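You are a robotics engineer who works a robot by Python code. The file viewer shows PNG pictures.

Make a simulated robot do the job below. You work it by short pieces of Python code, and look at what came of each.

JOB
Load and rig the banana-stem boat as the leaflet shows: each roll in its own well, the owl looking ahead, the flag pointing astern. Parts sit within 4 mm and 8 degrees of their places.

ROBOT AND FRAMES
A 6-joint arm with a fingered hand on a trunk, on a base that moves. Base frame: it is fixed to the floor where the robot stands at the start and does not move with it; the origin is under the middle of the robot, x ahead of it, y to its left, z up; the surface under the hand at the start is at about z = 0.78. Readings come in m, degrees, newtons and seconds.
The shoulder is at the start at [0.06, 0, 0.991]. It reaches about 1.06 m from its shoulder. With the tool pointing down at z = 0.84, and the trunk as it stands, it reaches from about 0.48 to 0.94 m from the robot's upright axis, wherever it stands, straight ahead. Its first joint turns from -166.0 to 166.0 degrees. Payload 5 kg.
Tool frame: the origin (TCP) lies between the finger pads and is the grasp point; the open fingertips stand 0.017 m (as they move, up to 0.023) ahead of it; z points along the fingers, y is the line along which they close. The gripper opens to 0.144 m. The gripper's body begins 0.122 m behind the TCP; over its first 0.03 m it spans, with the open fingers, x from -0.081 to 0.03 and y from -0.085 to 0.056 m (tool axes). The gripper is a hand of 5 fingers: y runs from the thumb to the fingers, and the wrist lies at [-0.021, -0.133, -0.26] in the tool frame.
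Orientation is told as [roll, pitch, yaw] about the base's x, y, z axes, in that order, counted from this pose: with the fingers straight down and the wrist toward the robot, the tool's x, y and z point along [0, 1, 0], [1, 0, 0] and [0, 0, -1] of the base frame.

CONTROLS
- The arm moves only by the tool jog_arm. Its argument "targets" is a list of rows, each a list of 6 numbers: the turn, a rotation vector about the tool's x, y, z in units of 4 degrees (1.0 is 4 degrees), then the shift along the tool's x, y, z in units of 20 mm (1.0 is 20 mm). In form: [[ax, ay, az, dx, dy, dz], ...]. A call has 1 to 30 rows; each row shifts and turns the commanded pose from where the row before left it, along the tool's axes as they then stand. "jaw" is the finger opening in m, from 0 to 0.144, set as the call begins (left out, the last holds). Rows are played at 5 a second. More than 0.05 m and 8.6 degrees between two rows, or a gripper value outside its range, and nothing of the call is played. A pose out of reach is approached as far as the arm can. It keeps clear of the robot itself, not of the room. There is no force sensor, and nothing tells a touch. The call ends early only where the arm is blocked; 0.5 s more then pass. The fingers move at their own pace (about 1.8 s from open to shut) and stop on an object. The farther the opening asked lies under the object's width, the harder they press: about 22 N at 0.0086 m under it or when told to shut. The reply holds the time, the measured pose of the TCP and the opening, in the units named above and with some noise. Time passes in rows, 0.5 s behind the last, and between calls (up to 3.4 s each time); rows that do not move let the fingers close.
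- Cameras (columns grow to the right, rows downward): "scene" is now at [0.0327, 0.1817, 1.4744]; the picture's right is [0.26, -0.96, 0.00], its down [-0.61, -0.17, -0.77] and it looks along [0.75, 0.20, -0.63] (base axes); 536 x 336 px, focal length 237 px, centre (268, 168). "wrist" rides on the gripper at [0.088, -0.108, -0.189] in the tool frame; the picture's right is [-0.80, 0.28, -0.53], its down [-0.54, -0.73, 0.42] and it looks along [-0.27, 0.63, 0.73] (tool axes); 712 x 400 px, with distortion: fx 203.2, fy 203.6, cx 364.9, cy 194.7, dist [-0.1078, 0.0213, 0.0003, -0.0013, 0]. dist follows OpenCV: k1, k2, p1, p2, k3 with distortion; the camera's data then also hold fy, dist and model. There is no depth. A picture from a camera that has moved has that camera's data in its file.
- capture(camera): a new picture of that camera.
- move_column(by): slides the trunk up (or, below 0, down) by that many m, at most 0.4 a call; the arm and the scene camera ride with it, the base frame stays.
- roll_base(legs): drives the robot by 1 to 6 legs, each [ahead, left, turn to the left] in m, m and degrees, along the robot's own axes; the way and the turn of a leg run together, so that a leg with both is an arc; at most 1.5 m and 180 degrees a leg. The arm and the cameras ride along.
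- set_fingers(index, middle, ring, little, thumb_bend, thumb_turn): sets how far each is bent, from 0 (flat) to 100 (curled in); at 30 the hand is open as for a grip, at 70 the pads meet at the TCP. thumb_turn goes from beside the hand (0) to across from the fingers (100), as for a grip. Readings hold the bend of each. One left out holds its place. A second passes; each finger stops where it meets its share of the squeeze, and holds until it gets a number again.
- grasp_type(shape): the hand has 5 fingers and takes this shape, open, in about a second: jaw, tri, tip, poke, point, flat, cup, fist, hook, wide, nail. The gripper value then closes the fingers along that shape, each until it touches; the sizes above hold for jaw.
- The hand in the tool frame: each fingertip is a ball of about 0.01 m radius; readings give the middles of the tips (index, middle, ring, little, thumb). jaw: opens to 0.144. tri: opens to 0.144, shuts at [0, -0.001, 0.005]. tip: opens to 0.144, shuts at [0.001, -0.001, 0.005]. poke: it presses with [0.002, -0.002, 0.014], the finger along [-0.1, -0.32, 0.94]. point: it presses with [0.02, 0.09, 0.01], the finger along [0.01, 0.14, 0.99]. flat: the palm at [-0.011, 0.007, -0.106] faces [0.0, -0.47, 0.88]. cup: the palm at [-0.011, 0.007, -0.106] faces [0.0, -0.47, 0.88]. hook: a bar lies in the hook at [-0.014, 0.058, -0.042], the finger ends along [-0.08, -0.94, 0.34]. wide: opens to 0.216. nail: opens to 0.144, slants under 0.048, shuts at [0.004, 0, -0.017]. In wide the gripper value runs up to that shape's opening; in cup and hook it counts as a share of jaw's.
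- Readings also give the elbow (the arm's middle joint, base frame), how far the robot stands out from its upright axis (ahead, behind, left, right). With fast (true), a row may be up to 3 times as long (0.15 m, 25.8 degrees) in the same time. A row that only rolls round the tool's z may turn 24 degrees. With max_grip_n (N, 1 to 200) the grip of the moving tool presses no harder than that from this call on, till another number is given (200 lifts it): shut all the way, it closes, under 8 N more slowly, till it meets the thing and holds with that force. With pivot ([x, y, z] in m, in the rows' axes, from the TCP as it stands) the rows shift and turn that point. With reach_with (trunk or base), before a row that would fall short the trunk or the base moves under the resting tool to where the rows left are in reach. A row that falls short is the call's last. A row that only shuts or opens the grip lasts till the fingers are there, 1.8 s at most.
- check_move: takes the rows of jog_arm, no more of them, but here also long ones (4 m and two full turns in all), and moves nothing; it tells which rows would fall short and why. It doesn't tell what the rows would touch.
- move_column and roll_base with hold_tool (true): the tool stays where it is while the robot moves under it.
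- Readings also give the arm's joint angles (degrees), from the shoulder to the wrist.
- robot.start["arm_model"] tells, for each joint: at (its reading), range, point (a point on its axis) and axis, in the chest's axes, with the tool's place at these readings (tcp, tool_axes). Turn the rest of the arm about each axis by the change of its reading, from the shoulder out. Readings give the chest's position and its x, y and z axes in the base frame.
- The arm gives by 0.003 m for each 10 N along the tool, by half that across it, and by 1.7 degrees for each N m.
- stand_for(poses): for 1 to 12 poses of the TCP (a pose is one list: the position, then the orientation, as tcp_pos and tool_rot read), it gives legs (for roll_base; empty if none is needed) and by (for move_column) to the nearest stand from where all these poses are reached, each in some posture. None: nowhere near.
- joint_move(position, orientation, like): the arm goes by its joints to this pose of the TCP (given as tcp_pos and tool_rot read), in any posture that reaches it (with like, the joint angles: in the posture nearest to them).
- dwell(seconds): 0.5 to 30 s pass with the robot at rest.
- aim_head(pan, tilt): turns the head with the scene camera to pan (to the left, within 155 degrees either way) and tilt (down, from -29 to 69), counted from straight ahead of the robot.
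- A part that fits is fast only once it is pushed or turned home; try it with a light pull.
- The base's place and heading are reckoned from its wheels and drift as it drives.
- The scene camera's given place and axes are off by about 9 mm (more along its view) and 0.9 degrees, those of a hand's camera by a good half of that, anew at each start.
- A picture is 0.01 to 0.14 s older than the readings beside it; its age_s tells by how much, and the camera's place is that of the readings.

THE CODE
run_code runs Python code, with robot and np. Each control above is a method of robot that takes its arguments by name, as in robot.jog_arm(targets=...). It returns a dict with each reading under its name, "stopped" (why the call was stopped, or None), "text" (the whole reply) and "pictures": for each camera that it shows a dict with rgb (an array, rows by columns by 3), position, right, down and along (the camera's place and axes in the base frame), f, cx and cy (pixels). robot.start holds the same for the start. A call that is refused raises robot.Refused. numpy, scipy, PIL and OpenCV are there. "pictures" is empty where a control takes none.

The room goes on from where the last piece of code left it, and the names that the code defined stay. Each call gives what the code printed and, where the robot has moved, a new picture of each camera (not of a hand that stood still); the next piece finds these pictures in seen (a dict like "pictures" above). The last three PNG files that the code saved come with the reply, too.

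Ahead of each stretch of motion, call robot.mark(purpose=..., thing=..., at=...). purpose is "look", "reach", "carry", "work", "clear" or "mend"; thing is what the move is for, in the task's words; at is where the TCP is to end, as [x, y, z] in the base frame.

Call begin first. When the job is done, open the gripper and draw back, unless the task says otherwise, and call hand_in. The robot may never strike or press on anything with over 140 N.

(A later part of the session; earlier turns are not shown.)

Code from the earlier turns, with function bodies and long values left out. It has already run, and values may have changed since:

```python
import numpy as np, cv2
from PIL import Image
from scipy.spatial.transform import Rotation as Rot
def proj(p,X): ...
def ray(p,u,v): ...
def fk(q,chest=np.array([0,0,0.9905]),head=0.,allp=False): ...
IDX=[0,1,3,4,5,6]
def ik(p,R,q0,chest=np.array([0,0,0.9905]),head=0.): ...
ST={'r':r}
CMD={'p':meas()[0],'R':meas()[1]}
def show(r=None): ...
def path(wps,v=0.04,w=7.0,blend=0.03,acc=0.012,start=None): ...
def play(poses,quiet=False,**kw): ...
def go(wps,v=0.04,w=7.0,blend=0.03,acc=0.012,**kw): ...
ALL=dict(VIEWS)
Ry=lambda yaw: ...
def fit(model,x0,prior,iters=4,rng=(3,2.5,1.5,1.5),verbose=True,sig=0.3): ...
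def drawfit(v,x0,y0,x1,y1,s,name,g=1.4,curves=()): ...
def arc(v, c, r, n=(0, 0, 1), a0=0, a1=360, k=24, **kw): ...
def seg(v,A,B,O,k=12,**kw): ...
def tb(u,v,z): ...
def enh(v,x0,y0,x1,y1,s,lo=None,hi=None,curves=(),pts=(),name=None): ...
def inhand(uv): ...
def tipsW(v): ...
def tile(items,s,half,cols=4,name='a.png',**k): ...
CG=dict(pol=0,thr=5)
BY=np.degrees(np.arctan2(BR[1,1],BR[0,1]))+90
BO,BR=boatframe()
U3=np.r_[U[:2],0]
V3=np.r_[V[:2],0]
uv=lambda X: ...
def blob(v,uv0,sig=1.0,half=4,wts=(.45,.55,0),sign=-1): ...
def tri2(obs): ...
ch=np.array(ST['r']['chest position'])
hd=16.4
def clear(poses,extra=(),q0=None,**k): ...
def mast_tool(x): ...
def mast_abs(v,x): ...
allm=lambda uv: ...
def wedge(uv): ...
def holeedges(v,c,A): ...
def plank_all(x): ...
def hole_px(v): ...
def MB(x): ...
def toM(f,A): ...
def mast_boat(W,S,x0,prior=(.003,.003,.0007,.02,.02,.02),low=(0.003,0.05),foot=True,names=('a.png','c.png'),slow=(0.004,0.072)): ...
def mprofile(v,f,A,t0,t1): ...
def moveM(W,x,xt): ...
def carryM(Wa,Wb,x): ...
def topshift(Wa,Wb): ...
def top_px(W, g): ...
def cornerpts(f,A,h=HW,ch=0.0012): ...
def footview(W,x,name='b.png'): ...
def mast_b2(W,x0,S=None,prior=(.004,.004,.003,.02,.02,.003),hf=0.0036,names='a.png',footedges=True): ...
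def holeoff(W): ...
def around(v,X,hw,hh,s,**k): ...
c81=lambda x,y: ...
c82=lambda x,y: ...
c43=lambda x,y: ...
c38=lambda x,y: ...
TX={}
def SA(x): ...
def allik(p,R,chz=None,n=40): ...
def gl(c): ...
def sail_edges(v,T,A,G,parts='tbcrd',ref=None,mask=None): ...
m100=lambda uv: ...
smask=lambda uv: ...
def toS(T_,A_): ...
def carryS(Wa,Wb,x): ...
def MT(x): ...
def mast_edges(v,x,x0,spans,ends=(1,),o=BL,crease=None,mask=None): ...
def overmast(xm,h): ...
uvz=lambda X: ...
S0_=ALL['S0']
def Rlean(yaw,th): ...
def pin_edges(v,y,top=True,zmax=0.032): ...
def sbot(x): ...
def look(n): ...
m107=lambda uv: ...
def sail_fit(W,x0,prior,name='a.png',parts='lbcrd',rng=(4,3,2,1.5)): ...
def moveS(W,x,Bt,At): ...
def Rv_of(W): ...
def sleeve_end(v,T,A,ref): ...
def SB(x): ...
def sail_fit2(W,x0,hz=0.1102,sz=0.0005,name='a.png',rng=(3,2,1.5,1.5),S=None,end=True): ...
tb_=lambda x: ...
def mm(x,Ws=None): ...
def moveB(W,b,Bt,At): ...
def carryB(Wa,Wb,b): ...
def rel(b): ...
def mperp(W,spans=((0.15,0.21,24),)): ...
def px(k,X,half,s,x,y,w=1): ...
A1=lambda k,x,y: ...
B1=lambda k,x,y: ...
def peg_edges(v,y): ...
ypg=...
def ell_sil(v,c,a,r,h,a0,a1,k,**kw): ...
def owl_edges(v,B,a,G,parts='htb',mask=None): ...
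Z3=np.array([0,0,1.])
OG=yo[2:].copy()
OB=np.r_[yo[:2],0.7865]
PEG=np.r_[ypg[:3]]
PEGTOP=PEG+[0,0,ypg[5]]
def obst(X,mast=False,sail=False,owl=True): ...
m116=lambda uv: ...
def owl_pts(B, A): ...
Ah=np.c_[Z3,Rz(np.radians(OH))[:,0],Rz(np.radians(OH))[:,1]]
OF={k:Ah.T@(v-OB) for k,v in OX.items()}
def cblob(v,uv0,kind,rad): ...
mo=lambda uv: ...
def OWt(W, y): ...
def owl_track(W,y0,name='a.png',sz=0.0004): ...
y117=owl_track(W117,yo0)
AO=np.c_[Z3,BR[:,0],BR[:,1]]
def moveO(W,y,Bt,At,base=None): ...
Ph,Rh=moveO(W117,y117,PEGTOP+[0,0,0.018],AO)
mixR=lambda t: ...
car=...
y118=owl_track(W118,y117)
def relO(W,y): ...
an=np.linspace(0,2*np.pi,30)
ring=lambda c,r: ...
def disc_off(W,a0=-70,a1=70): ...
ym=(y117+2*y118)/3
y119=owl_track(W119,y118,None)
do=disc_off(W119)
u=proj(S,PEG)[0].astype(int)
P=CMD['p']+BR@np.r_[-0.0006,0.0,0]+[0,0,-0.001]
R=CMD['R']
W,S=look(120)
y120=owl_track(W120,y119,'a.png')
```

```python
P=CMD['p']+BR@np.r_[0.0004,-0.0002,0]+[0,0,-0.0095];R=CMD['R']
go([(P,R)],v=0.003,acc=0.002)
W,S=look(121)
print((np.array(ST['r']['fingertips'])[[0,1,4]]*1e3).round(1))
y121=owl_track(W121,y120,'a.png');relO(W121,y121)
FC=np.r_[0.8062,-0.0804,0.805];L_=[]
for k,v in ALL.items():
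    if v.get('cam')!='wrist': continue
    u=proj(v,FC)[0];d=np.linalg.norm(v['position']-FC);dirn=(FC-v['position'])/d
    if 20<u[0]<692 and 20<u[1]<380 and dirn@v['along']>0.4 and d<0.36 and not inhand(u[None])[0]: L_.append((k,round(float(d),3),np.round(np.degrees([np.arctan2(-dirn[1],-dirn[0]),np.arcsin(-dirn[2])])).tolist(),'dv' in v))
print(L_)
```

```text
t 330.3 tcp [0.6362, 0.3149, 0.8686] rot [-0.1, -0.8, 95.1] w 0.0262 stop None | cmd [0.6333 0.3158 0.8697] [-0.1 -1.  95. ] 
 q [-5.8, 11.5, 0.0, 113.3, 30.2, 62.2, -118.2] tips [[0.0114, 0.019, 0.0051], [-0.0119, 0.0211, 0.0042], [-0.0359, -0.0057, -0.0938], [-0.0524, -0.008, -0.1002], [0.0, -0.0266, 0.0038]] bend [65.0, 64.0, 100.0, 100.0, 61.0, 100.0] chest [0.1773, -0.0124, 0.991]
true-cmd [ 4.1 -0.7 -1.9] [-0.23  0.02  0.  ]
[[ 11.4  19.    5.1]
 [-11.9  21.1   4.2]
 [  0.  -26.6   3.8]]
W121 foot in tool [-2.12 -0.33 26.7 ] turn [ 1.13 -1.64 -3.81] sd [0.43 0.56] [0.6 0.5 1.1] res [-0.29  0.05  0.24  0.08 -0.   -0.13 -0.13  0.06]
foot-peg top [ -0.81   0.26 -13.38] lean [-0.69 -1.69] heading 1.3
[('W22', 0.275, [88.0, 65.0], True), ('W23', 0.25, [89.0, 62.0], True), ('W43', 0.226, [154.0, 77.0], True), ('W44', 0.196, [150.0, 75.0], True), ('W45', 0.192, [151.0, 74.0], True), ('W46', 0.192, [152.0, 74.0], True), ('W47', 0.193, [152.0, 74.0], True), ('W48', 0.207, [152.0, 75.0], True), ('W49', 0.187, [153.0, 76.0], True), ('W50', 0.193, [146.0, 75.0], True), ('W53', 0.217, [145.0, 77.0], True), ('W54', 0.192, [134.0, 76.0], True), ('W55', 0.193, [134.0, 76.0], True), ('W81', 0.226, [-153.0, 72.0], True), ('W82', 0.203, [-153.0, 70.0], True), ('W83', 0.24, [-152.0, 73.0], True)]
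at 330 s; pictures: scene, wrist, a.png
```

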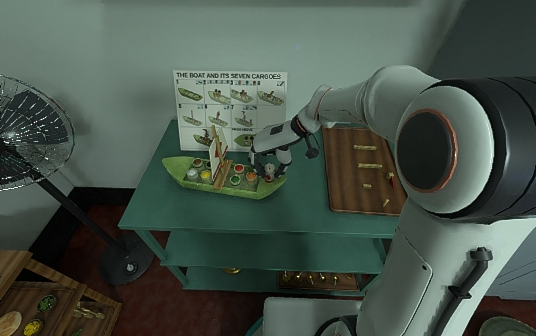

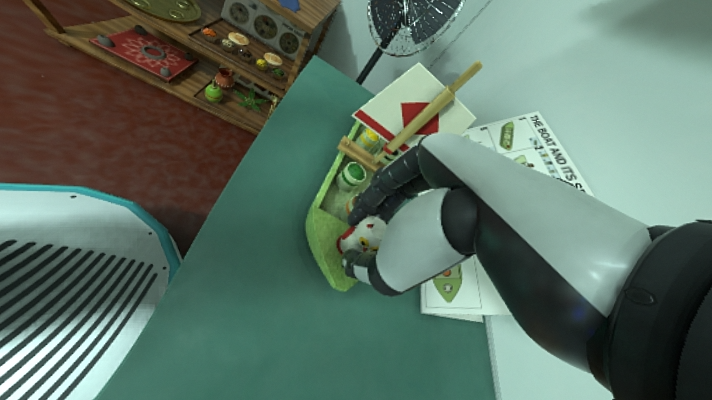

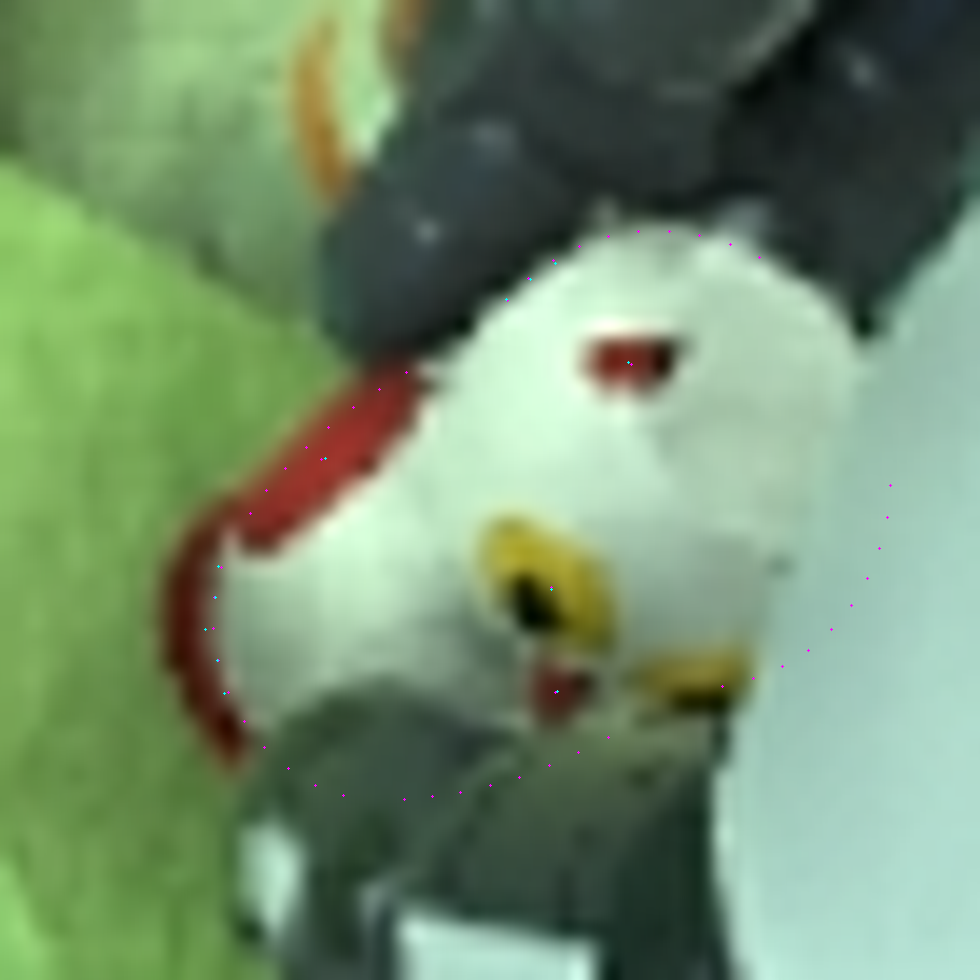

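```python
FM=np.r_[0.785,-0.082,0.803]
tile([(ALL[k],FM) for k in ('W44','W53','W82','W81','W23','W107')],5,44,3,'a.png')
tile([(ALL[k],FM) for k in ('W38','W30','W37','W108','W1','W0')],8,28,3,'b.png')
```

```text
at 330 s; pictures: a.png, b.png
```

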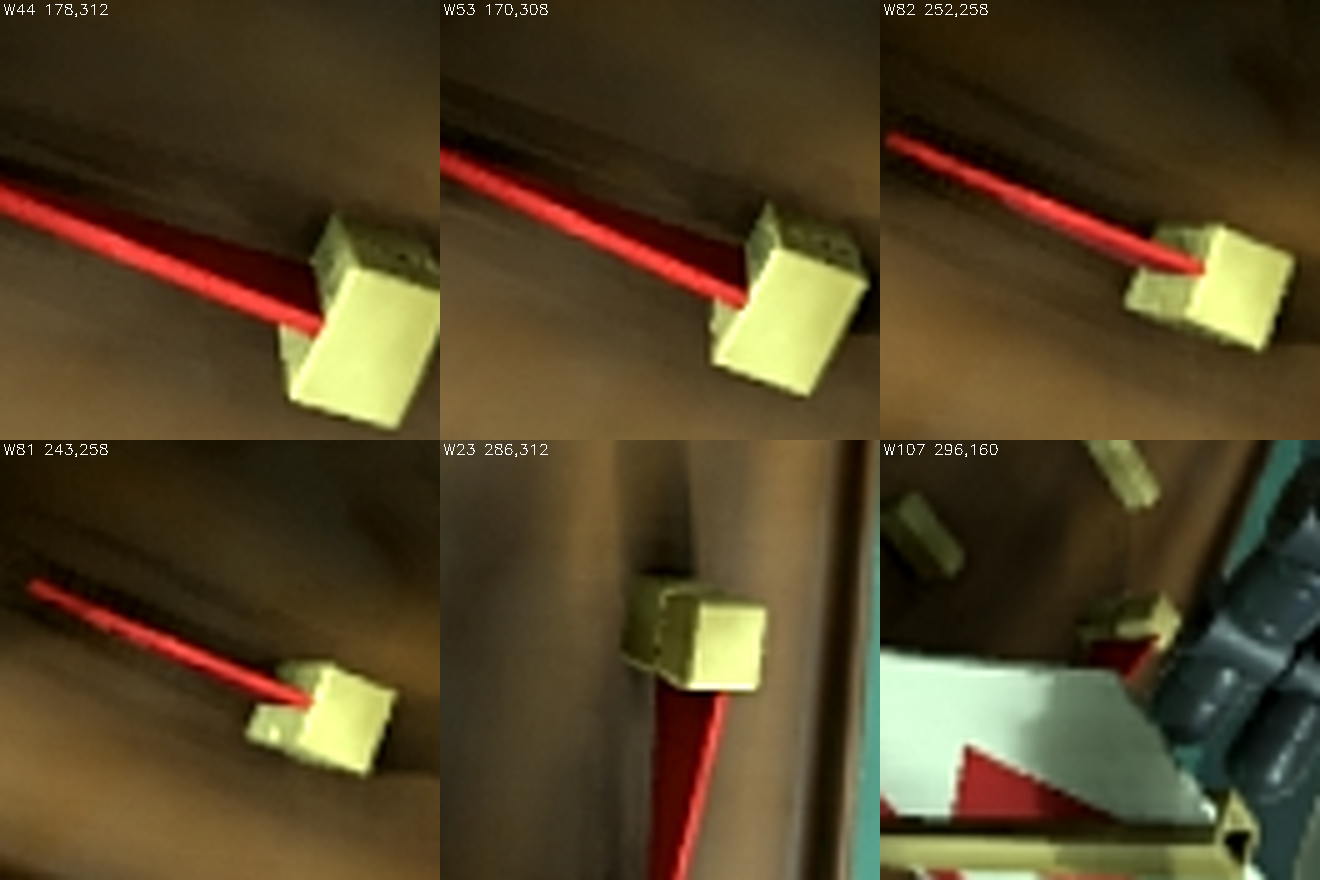

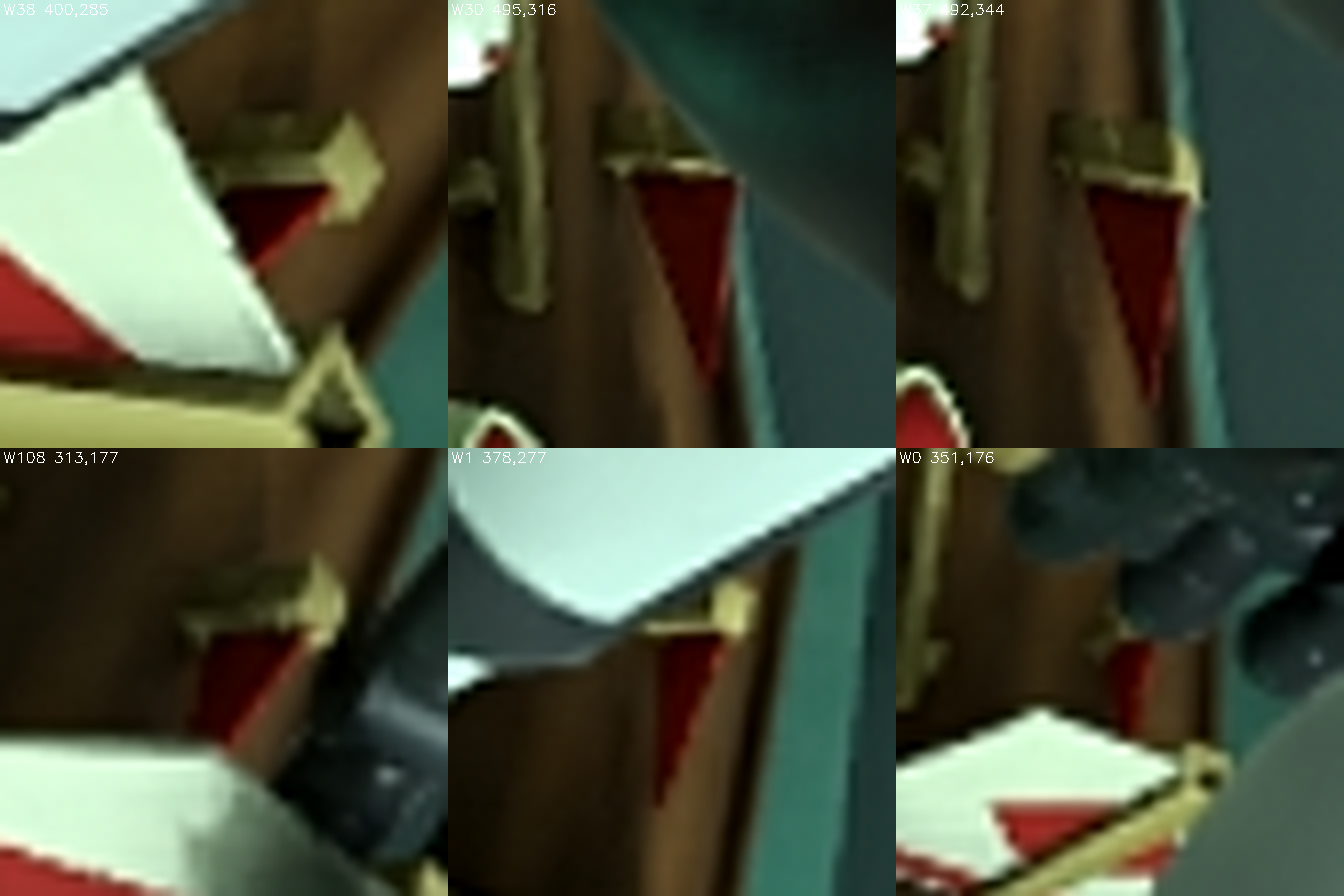

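```python
F1=lambda k,x,y:px(k,FM,44,5,x,y);F2=lambda k,x,y:px(k,FM,28,8,x,y)
for k,o in {'tip':[F1('W82',888-880,138),F1('W81',30,583-440),F2('W30',708-448,395),F2('W37',1150-896,410),F2('W1',660-448,812-448)],
 'root_top':[F1('W82',1203-880,268),F1('W81',310,703-440),F1('W44',320,328),F1('W23',723-440,692-440),F2('W37',1190-896,198),F2('W38',335,186)],
 'root_low':[F2('W37',1088-896,187),F2('W30',632-448,174),F2('W108',203,634-448),F1('W23',657-440,676-440),F2('W38',222,188)],
 'c1':[F1('W82',1222-880,226),F1('W81',330,662-440),F1('W44',352,268),F1('W53',778-440,248),F1('W23',693-440,687-440)],
 'c3':[F1('W82',1262-880,351),F1('W81',368,776-440),F1('W44',397,430),F1('W53',808-440,397),F1('W23',767-440,605-440)]}.items():
    X,r=tri2(o);TX[k]=X;print(k,X.round(4),np.abs(np.array(r)).max(1).tolist())
# flag: x = lower end, tilts, yaw of the pennant; G = half width, height, pennant: half thickness, root top drop, root low drop, length from the axis, tip drop
def flag_edges(v,B,A,G,ref,parts='tspb',mask=None):
    a,b,n=A.T;hs,H,th,r0,r1,PL,td=G;T=B+H*a;w=(v['position']-ref[0])@ref[1];sb,sn=np.sign(w[1]),np.sign(w[2]);kw=dict(mask=mask) if mask else {};out=[]
    P=lambda d,y,z:T-d*a+y*b+z*n
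    if 't' in parts:
        out+=[seg(v,P(0,-.7*hs,s*hs),P(0,.7*hs,s*hs),s*n,7,o=CG,**kw) for s in (1,-1)]+[seg(v,P(0,-hs,-.7*hs),P(0,-hs,.7*hs),-b,7,o=CG,**kw)]
        out+=[seg(v,P(0,hs,s*.4*hs),P(0,hs,s*.8*hs),b,3,o=CG,**kw) for s in (1,-1)]
    if 's' in parts:
        out.append(seg(v,P(.002,-sb*hs,sn*hs),P(H-.002,-sb*hs,sn*hs),-sb*b,10,o=CG,**kw))
        if sb<0 or abs(w[2])<0.25*abs(w[1]): out.append(seg(v,P(.002,sb*hs,-sn*hs),P(H-.002,sb*hs,-sn*hs),-sn*n,10,o=CG,**kw))
    if 'b' in parts:
        out.append(seg(v,P(H,-.7*hs,sn*hs),P(H,.7*hs,sn*hs),-a,6,o=CG,**kw))
    if 'p' in parts:
        R_={'wts':(1,-1,0),'pol':-1,'thr':6};L=lambda d0,t,z:P(d0+(td-d0)*t,hs+(PL-hs)*t,z)
        out.append(seg(v,L(r0,.1,-sn*th),L(r0,.9,-sn*th),-sn*n,16,o=R_,**kw))
        if abs(w[2])>0.4*abs(w[0]): out.append(seg(v,L(r1,.1,sn*th),L(r1,.85,sn*th),-a,16,o=R_,**kw))
        elif abs(w[2])<0.06*abs(w[0]): out.append(seg(v,L(r0,.6,sn*th),L(r0,.9,sn*th),sn*n,6,o=R_,**kw))
    return out
d=TX['tip']-TX['root_top'];fy=np.arctan2(d[1],d[0]);print(np.degrees(fy))
xf0=np.r_[(TX['c1']+TX['c3'])[:2]/2,0.7865,0,0,fy];FG0=np.array([.0073,.032,.001,.001,.026,.062,.0135]);ref=SA(xf0)
VF=[ALL[k] for k in ('W22','W23','W43','W44','W48','W53','W54','W81','W82','W83','W37','W108')]
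x=fit(lambda x:sum([flag_edges(v,*SA(x),x[6:],ref,'tspb' if v['name'] not in ('W108',) else 't',lambda uv:~inhand(uv)) for v in VF],[]),np.r_[xf0,FG0],[.003,.003,.003,1e-4,1e-4,.05,.001,.003,.0005,.002,.003,.003,.003],iters=5,rng=(3,2.5,2,1.5))
xf,FG=x[:6],x[6:];print(xf[:3],np.degrees(xf[5]),(FG*1e3).round(2))
ims=[]
for k in ('W44','W53','W82','W81','W23','W37'):
    v=ALL[k];u=np.clip(proj(v,FM+[.008,0,0])[0].astype(int),44,[668,356]);ims.append(drawfit(v,u[0]-44,u[1]-44,u[0]+44,u[1]+44,5,None,g=1.3))
Image.fromarray(np.vstack([np.hstack(ims[:3]),np.hstack(ims[3:])])).save('a.png')
```

```text
tip [ 0.7481 -0.0931  0.8063] [0.35, 0.29, 0.23, 0.43, 0.36]
root_top [ 0.799  -0.0807  0.8204] [0.36, 0.25, 0.25, 0.26, 0.15, 0.21]
root_low [ 0.7964 -0.0791  0.793 ] [0.46, 0.17, 0.82, 1.12, 0.12]
c1 [ 0.7979 -0.0739  0.8211] [0.42, 0.48, 0.42, 0.58, 0.49]
c3 [ 0.8152 -0.0845  0.8204] [0.53, 0.47, 0.45, 0.18, 0.13]
-166.2454675488496
fit [ 0.8062 -0.0791  0.7854  0.     -0.     -2.9085  0.0072  0.0349  0.001  -0.0012  0.0274  0.0611  0.0128] sd*1e3 [0.04 0.02 0.28 0.1  0.1  0.9  0.02 0.3  0.04 0.26 0.43 0.95 0.29] n 644 mad px 0.25
[ 0.8062 -0.0791  0.7854] -166.64522430990073 [ 7.2  34.9   0.97 -1.23 27.41 61.08 12.81]
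at 330 s; pictures: a.png
```

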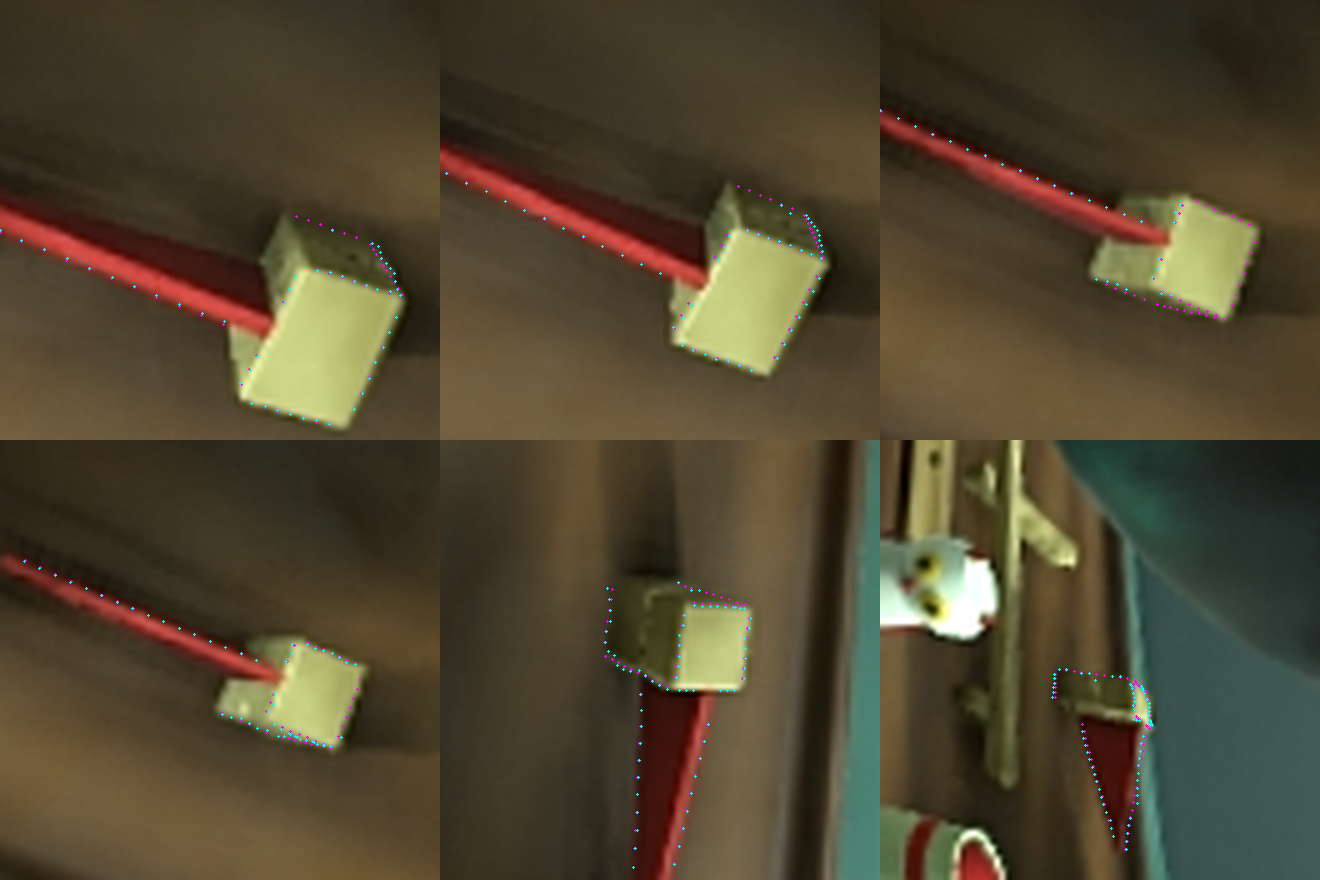

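```python
def vline(u,v,z0,z1): return np.array([tb(u,v,z) for z in np.linspace(z0,z1,60)])
def uline(v,z,u0=0.3,u1=1.1): return np.array([tb(u,v,z) for u in np.linspace(u0,u1,60)])
# the cupboard's front edge and its seam with the wall, as planes through several cameras
Image.fromarray(np.clip(W107['rgbf']*1.5,0,255).astype(np.uint8)).resize((1424,800),Image.LANCZOS).save('a.png')
Image.fromarray(np.clip(W116['rgbf']*1.5,0,255).astype(np.uint8)).resize((1424,800),Image.LANCZOS).save('b.png')
Image.fromarray(np.clip(S103['rgbf']*1.5,0,255).astype(np.uint8)).resize((1340,840),Image.LANCZOS).save('c.png')
```

```text
at 330 s; pictures: a.png, b.png, c.png
```

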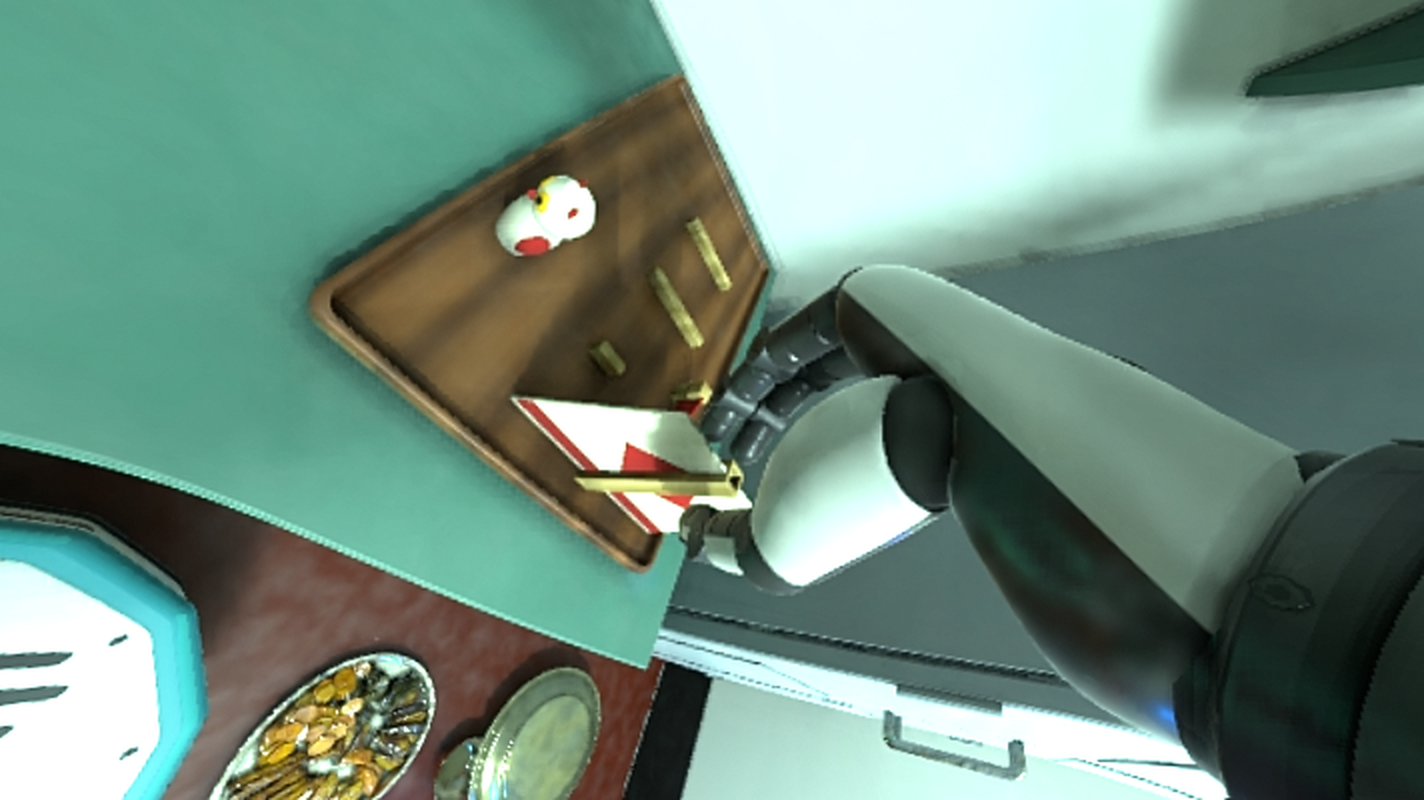

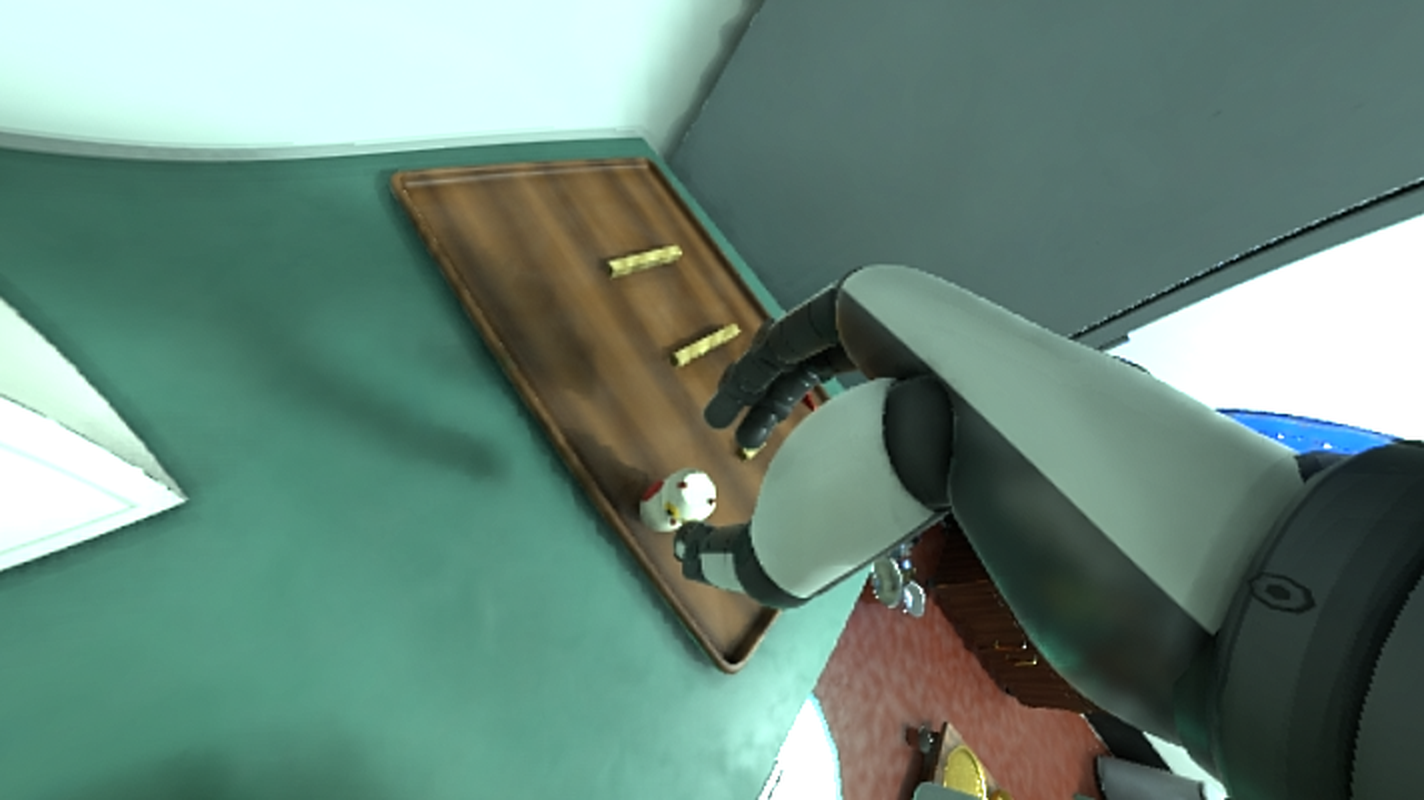

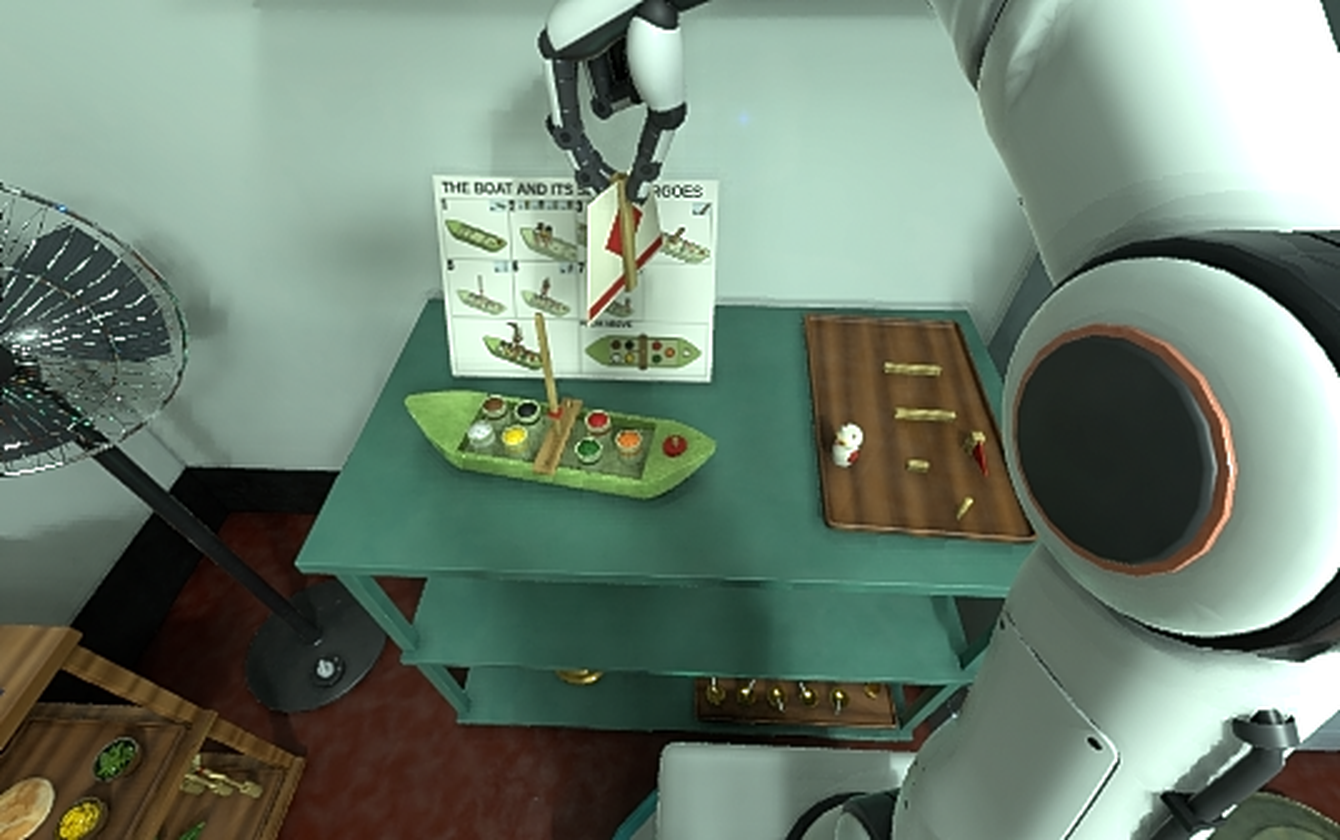

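```python
def vtri(obs):
    M=np.zeros((2,2));b=np.zeros(2)
    for v,x,y in obs:
        d=ray(v,x,y)[:2];d/=np.linalg.norm(d);Q=np.eye(2)-np.outer(d,d);M+=Q;b+=Q@v['position'][:2]
    X=np.linalg.solve(M,b);return uv(np.r_[X,0]).round(3)
print('door seam',vtri([(W107,700/2,611/2),(W107,1040/2,675/2),(W116,1100/2,324/2),(W116,1400/2,188/2)]))
print('door seam',vtri([(W107,700/2,611/2),(W116,1100/2,324/2),(S0_,1130/2.5,543/2.5)]))
for v,x,y in ((W107,1000/2,266/2),(W107,1380/2,197/2),(W116,760/2,8/2),(W116,680/2,147/2),(S0_,1050/2.5,170/2.5)):
    d=ray(v,x,y);t=(1.1-v['position']@U3)/(d@U3);print('seam with wall',uvz(v['position']+t*d))
print(uvz(np.r_[xf[:2],0.807]))
q=np.array(ST['r']['joint angles'],float)
def Rfl(yaw,th,ph=0): return Rlean(yaw,th)@Rot.from_euler('x',ph,degrees=True).as_matrix()
for yaw,th,ph in ((103.4,0,0),(103.4,30,0),(93.4,35,0),(88.4,40,0),(93.4,45,0),(93.4,35,-8),(103.4,0,-15),(98.4,30,-10)):
    R=Rfl(yaw,th,ph);P=np.r_[xf[:2],0.807]-R@[0,0,.005];q2,e=ik(P,R,q,ch,hd);J=fk(q2,ch,hd,True)[2]
    print(yaw,th,ph,q2[IDX].round(0),round(e,4),[uvz(j).tolist() for j in J[4:]],'cam',uvz(P+R@[0.088,-0.108,-0.189]))
```

```text
door seam [ 0.598 -0.466]
door seam [ 0.598 -0.464]
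seam with wall [ 1.1   -0.488  1.096]
seam with wall [ 1.1   -0.496  1.443]
seam with wall [ 1.1   -0.515  0.954]
seam with wall [ 1.1   -0.514  0.748]
seam with wall [ 1.1   -0.476  1.169]
[ 0.749 -0.308  0.807]
103.4 0 0 [  35.   44.   73.   -2.  104. -163.] 0.0 [[0.558, -0.298, 1.196], [0.763, -0.442, 1.072], [0.765, -0.4, 1.016]] cam [ 0.655 -0.411  1.001]
103.4 30 0 [  38.   28.   99.   23.   73. -172.] 0.2029 [[0.482, -0.266, 1.239], [0.657, -0.405, 1.073], [0.683, -0.371, 1.018]] cam [ 0.57  -0.406  0.931]
93.4 35 0 [  39.   23.  107.   35.   63. -172.] 0.1914 [[0.457, -0.252, 1.246], [0.623, -0.386, 1.066], [0.658, -0.357, 1.012]] cam [ 0.546 -0.371  0.915]
88.4 40 0 [  38.   20.  112.   42.   55. -172.] 0.2302 [[0.445, -0.237, 1.251], [0.606, -0.366, 1.063], [0.646, -0.342, 1.01]] cam [ 0.533 -0.35   0.899]
93.4 45 0 [  37.   20.  112.   39.   55. -172.] 0.3365 [[0.448, -0.235, 1.252], [0.613, -0.363, 1.067], [0.65, -0.339, 1.013]] cam [ 0.53  -0.367  0.882]
93.4 35 -8 [  40.   27.  102.   31.   72. -172.] 0.2718 [[0.469, -0.272, 1.236], [0.634, -0.413, 1.061], [0.666, -0.379, 1.009]] cam [ 0.549 -0.398  0.902]
103.4 0 -15 [  39.   52.   64.   -1.  120. -172.] 0.0397 [[0.564, -0.342, 1.155], [0.758, -0.501, 1.033], [0.762, -0.447, 0.988]] cam [ 0.652 -0.457  0.966]
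98.4 30 -10 [  40.   31.   95.   24.   81. -172.] 0.264 [[0.488, -0.289, 1.226], [0.658, -0.435, 1.06], [0.684, -0.396, 1.009]] cam [ 0.568 -0.423  0.912]
at 330 s; pictures: none, as the robot has not moved
```

```python
_ob3=obst
def obst(X,mast=False,sail=False,owl=True):
    d=_ob3(X,mast,False,False);d['cupb']=round(float((X@V3).min()+0.465),3)
    d['owl']=round(float(np.linalg.norm(np.c_[np.maximum(0,np.linalg.norm(X[:,:2]-PEG[:2],axis=1)-0.02),np.maximum(0,X[:,2]-0.91)],axis=1).min()),3);return d
p0_=CMD['p'].copy();Rc=CMD['R'].copy();pu=np.r_[p0_[:2],0.952];s_=(p0_+[0,0,0.0015],Rc)
robot.mark(purpose='clear',thing='owl',at=pu.round(4).tolist())
play([(p0_+[0,0,0.001],Rc),s_,s_]+path([(pu,Rc)],v=0.018,acc=0.005,start=s_),jaw=0.054)
ST['r']=robot.grasp_type(shape='tip');show()
W,S=look(122)
Image.fromarray(enh(W,280,190,400,300,9)).save('a.png')
u=proj(S,PEG)[0].astype(int);Image.fromarray(enh(S,u[0]-25,u[1]-35,u[0]+25,u[1]+15,18)).save('c.png')
for nm,pp in (('small block',(918,466)),('long block L',(896,414)),('long block R',(955,416)),('far block',(912,370))):
    d=ray(S103,pp[0]/2.5,pp[1]/2.5);X=S103['position']+d*(0.795-S103['position'][2])/d[2];print(nm,X.round(3),uvz(X))
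```

```text
t 332.9 tcp [0.636, 0.3157, 0.9501] rot [-0.1, -0.8, 95.1] w 0.0547 stop None | cmd [0.6333 0.3158 0.952 ] [-0.1 -1.  95. ] 
 q [-5.8, 6.1, 0.0, 107.6, 22.0, 71.7, -112.1] tips [[0.0114, 0.0367, 0.0045], [-0.0119, 0.037, 0.005], [-0.036, -0.0101, -0.0798], [-0.0514, -0.012, -0.0884], [-0.0003, -0.0377, 0.004]] bend [55.0, 55.0, 95.0, 96.0, 55.0, 100.0] chest [0.1772, -0.0125, 0.991]
t 333.8 tcp [0.6359, 0.3158, 0.9502] rot [-0.1, -0.8, 95.1] w 0.1421 stop None | cmd [0.6333 0.3158 0.952 ] [-0.1 -1.  95. ] 
 q [-5.8, 6.1, 0.0, 107.6, 22.1, 71.7, -112.1] tips [[0.0007, 0.0812, 0.0043], [-0.0127, -0.0056, -0.0635], [-0.036, -0.0101, -0.0798], [-0.0514, -0.012, -0.0884], [0.0001, -0.0823, 0.0021]] bend [30.0, 91.0, 95.0, 96.0, 30.0, 97.0] chest [0.1772, -0.0125, 0.991]
true-cmd [ 4.5 -1.  -2.9] [-0.27 -0.04  0.05]
small block [ 0.746 -0.008  0.795] [ 0.712 -0.222  0.795]
long block L [0.837 0.029 0.795] [ 0.81  -0.214  0.795]
long block R [ 0.861 -0.056  0.795] [ 0.809 -0.301  0.795]
far block [0.945 0.012 0.795] [ 0.908 -0.261  0.795]
at 334 s; pictures: scene, wrist, a.png, c.png
```

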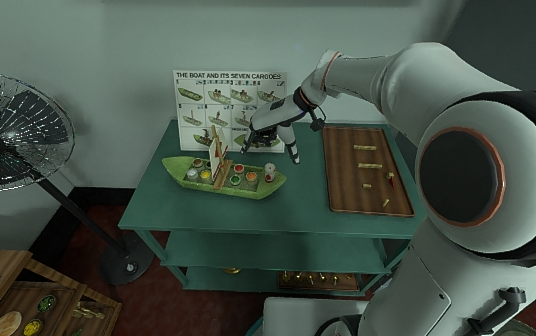

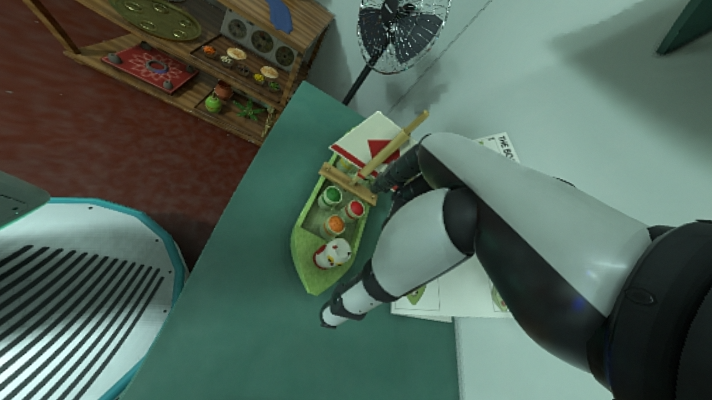

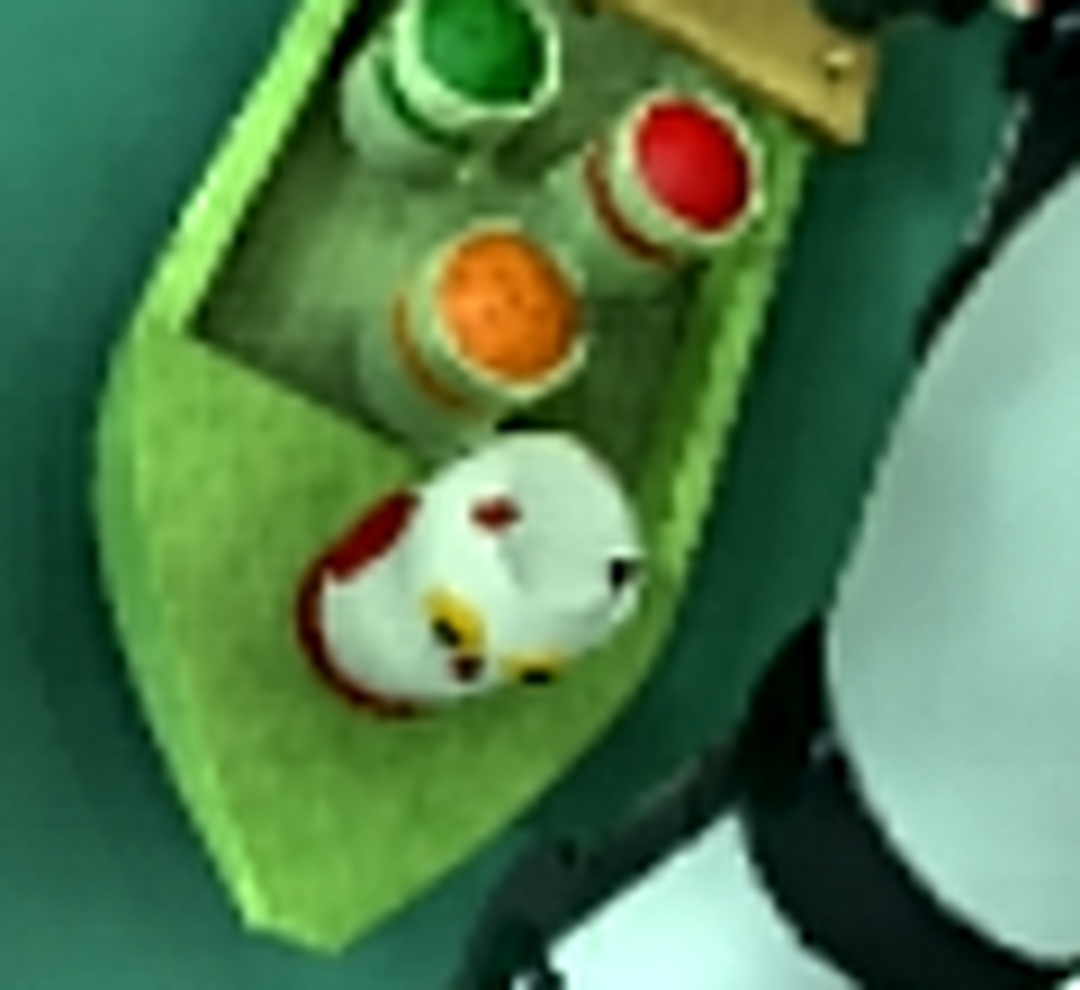

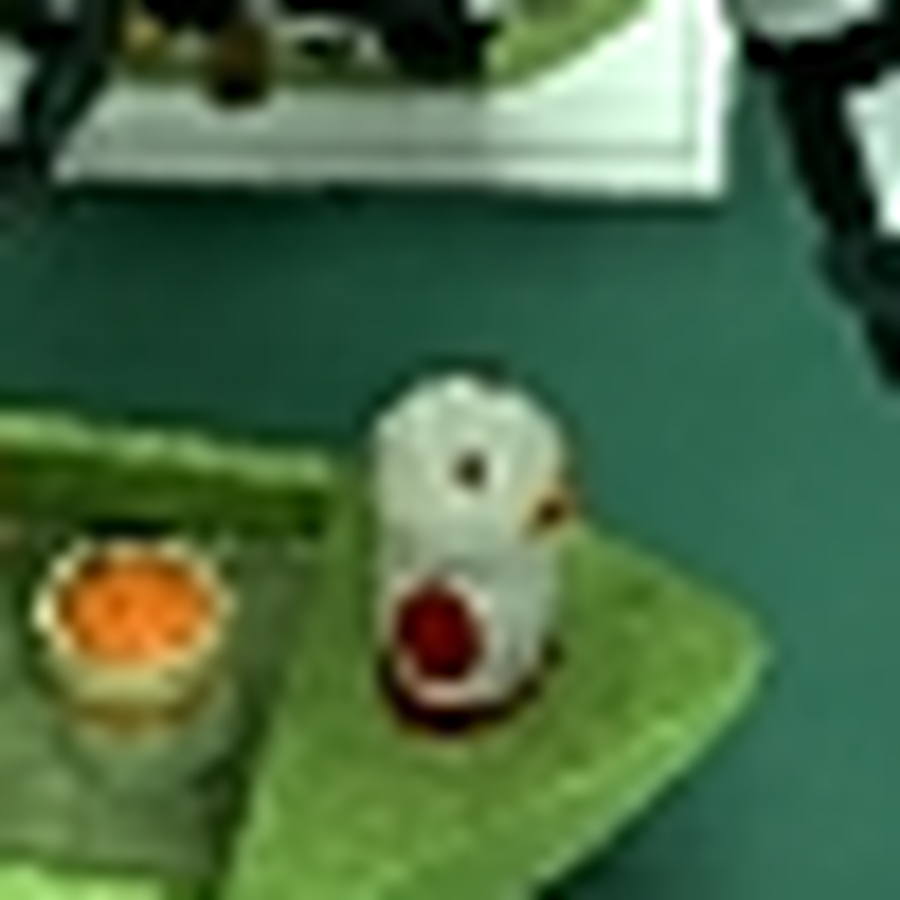

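```python
y=fit(lambda y:owl_edges(W122,np.r_[y[:2],PEG[2]],Z3,OG),PEG[:2],[.003,.003],rng=(3,2,1.5),verbose=False);print('owl off the peg',(BR.T@np.r_[y-PEG[:2],0]*1e3).round(2))
def ears(v,B,A):
    E=[]
    for k in ('ear_far','ear_near'):
        X=B+A@OF[k];u,_=blob(v,proj(v,X)[0],1.0,4,(0,.6,.4));d=ray(v,*u);E.append(v['position']+d*(B[2]+0.061-v['position'][2])/d[2])
    d=E[0]-E[1];return np.degrees(np.arctan2(d[1],d[0]))+90,np.linalg.norm(d)
print('on tray',ears(W116,OB,Ah),'on peg',ears(W122,np.r_[y,PEG[2]],AO),'bow',BY-180)
FY=20.0;Rf=Ry(FY);FC=np.r_[xf[:2],0]
THB=np.r_[0.0,-0.031,0.004]
def thumb_at(an,r=0.030,z=0.8135): return np.r_[xf[:2]+r*np.array([np.cos(np.radians(an)),np.sin(np.radians(an))]),z]-Rf@THB
Pst=thumb_at(232)
Rc=CMD['R'].copy();mixR=lambda t:Rot.from_rotvec(t*Rot.from_matrix(Rf@Rc.T).as_rotvec()).as_matrix()@Rc
rt=path([(np.r_[0.72,0.12,0.945],mixR(.5)),(Pst+[-0.005,0.01,0.075],Rf),(Pst+[0,0,0.032],Rf,0.015)],v=0.04,w=7,blend=0.04,acc=0.008)
clear(rt[::2]+rt[-1:]+[(Pst,Rf)],mast=True)
```

```text
owl off the peg [-0.41  0.23  0.  ]
on tray (np.float64(128.87307835585563), np.float64(0.020174960151873547)) on peg (np.float64(-79.82617504631432), np.float64(0.020518372590253502)) bow -82.56867444058284
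0 [0.7  0.11] 0.952 [  -5.    5.  108.   22.   71. -112.]  | hand owl 0.026 | wrist shelf 0.157 | part - 0.000
1 [0.7  0.08] 0.951 [  -1.    4.  110.   23.   70. -110.]  | hand owl 0.031 | wrist shelf 0.160 | part - 0.000
2 [0.71 0.01] 0.948 [   7.    1.  113.   24.   66. -106.]  | hand owl 0.081 | wrist shelf 0.168 | part - 0.000
3 [ 0.72 -0.07] 0.946 [  15.    1.  115.   25.   62. -100.]  | hand table 0.140 | wrist shelf 0.177 | part - 0.000
4 [ 0.73 -0.14] 0.932 [ 23.   2. 114.  27.  56. -95.]  | hand table 0.126 | wrist cupb 0.170 | part - 0.000
5 [ 0.74 -0.22] 0.914 [ 29.   6. 113.  29.  49. -88.]  | hand table 0.108 | wrist cupb 0.120 | part - 0.000
6 [ 0.75 -0.29] 0.899 [ 33.  10. 110.  29.  44. -81.]  | hand cupb 0.086 | wrist cupb 0.079 | part - 0.000
7 [ 0.75 -0.31] 0.881 [ 35.  13. 109.  31.  40. -79.]  | hand cupb 0.064 | wrist cupb 0.062 | part - 0.000
8 [ 0.76 -0.32] 0.855 [ 36.  16. 109.  35.  38. -83.]  | hand table 0.049 | wrist cupb 0.054 | part - 0.000
9 [ 0.76 -0.32] 0.85 [ 36.  16. 110.  36.  37. -84.]  | hand table 0.043 | wrist cupb 0.053 | part - 0.000
10 [ 0.76 -0.32] 0.818 [ 36.  19. 111.  42.  34. -89.]  | hand table 0.011 | wrist cupb 0.053 | part - 0.000
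at 334 s; pictures: none, as the robot has not moved
```

```python
robot.mark(purpose='reach',thing='flag',at=Pst.round(4).tolist())
play(rt,jaw=0.04)
W,S=look(123)
T3=tipsW(W);print('thumb',((T3[4]-np.r_[xf[:2],0])*1e3).round(1),'want',((Pst+Rf@THB-np.r_[xf[:2],0])*1e3).round(1),'index',((T3[0]-np.r_[xf[:2],0])*1e3).round(1))
def flag_pts(x):
    B,A=SA(x);a,b,n=A.T;hs,H=FG[:2];return np.array([B+z*a+s*hs*b+t*hs*n for z in (0,H) for s in (1,-1) for t in (1,-1)]+[B+(H-FG[6])*a+FG[5]*b])
Image.fromarray(enh(W,290,190,400,300,10,curves=[flag_pts(xf)])).save('a.png')
u=proj(S,FM)[0].astype(int);Image.fromarray(enh(S,u[0]-30,u[1]-35,u[0]+30,u[1]+20,16)).save('c.png')
```

```text
t 338.5 tcp [0.8188, -0.0934, 0.8491] rot [-0.2, -0.2, 20.1] w 0.0395 stop None | cmd [ 0.8169 -0.0921  0.8495] [ 0.  0. 20.] 
 q [35.5, 16.3, 0.0, 109.8, 36.5, 37.0, -84.0] tips [[0.0003, 0.0306, 0.0062], [-0.0117, -0.0044, -0.0667], [-0.0344, -0.0102, -0.0778], [-0.0512, -0.0116, -0.0883], [0.0, -0.0307, 0.0031]] bend [58.0, 93.0, 95.0, 96.0, 59.0, 100.0] chest [0.1769, -0.0141, 0.9912]
W123 no reloc
true-cmd [ 1.8 -2.1 -1.9] [-0.16 -0.34  0.05]
thumb [-16.4 -25.6 844.3] want [-18.5 -23.6 813.5] index [ 41.1  -4.3 841.5]
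at 339 s; pictures: scene, wrist, a.png, c.png
```

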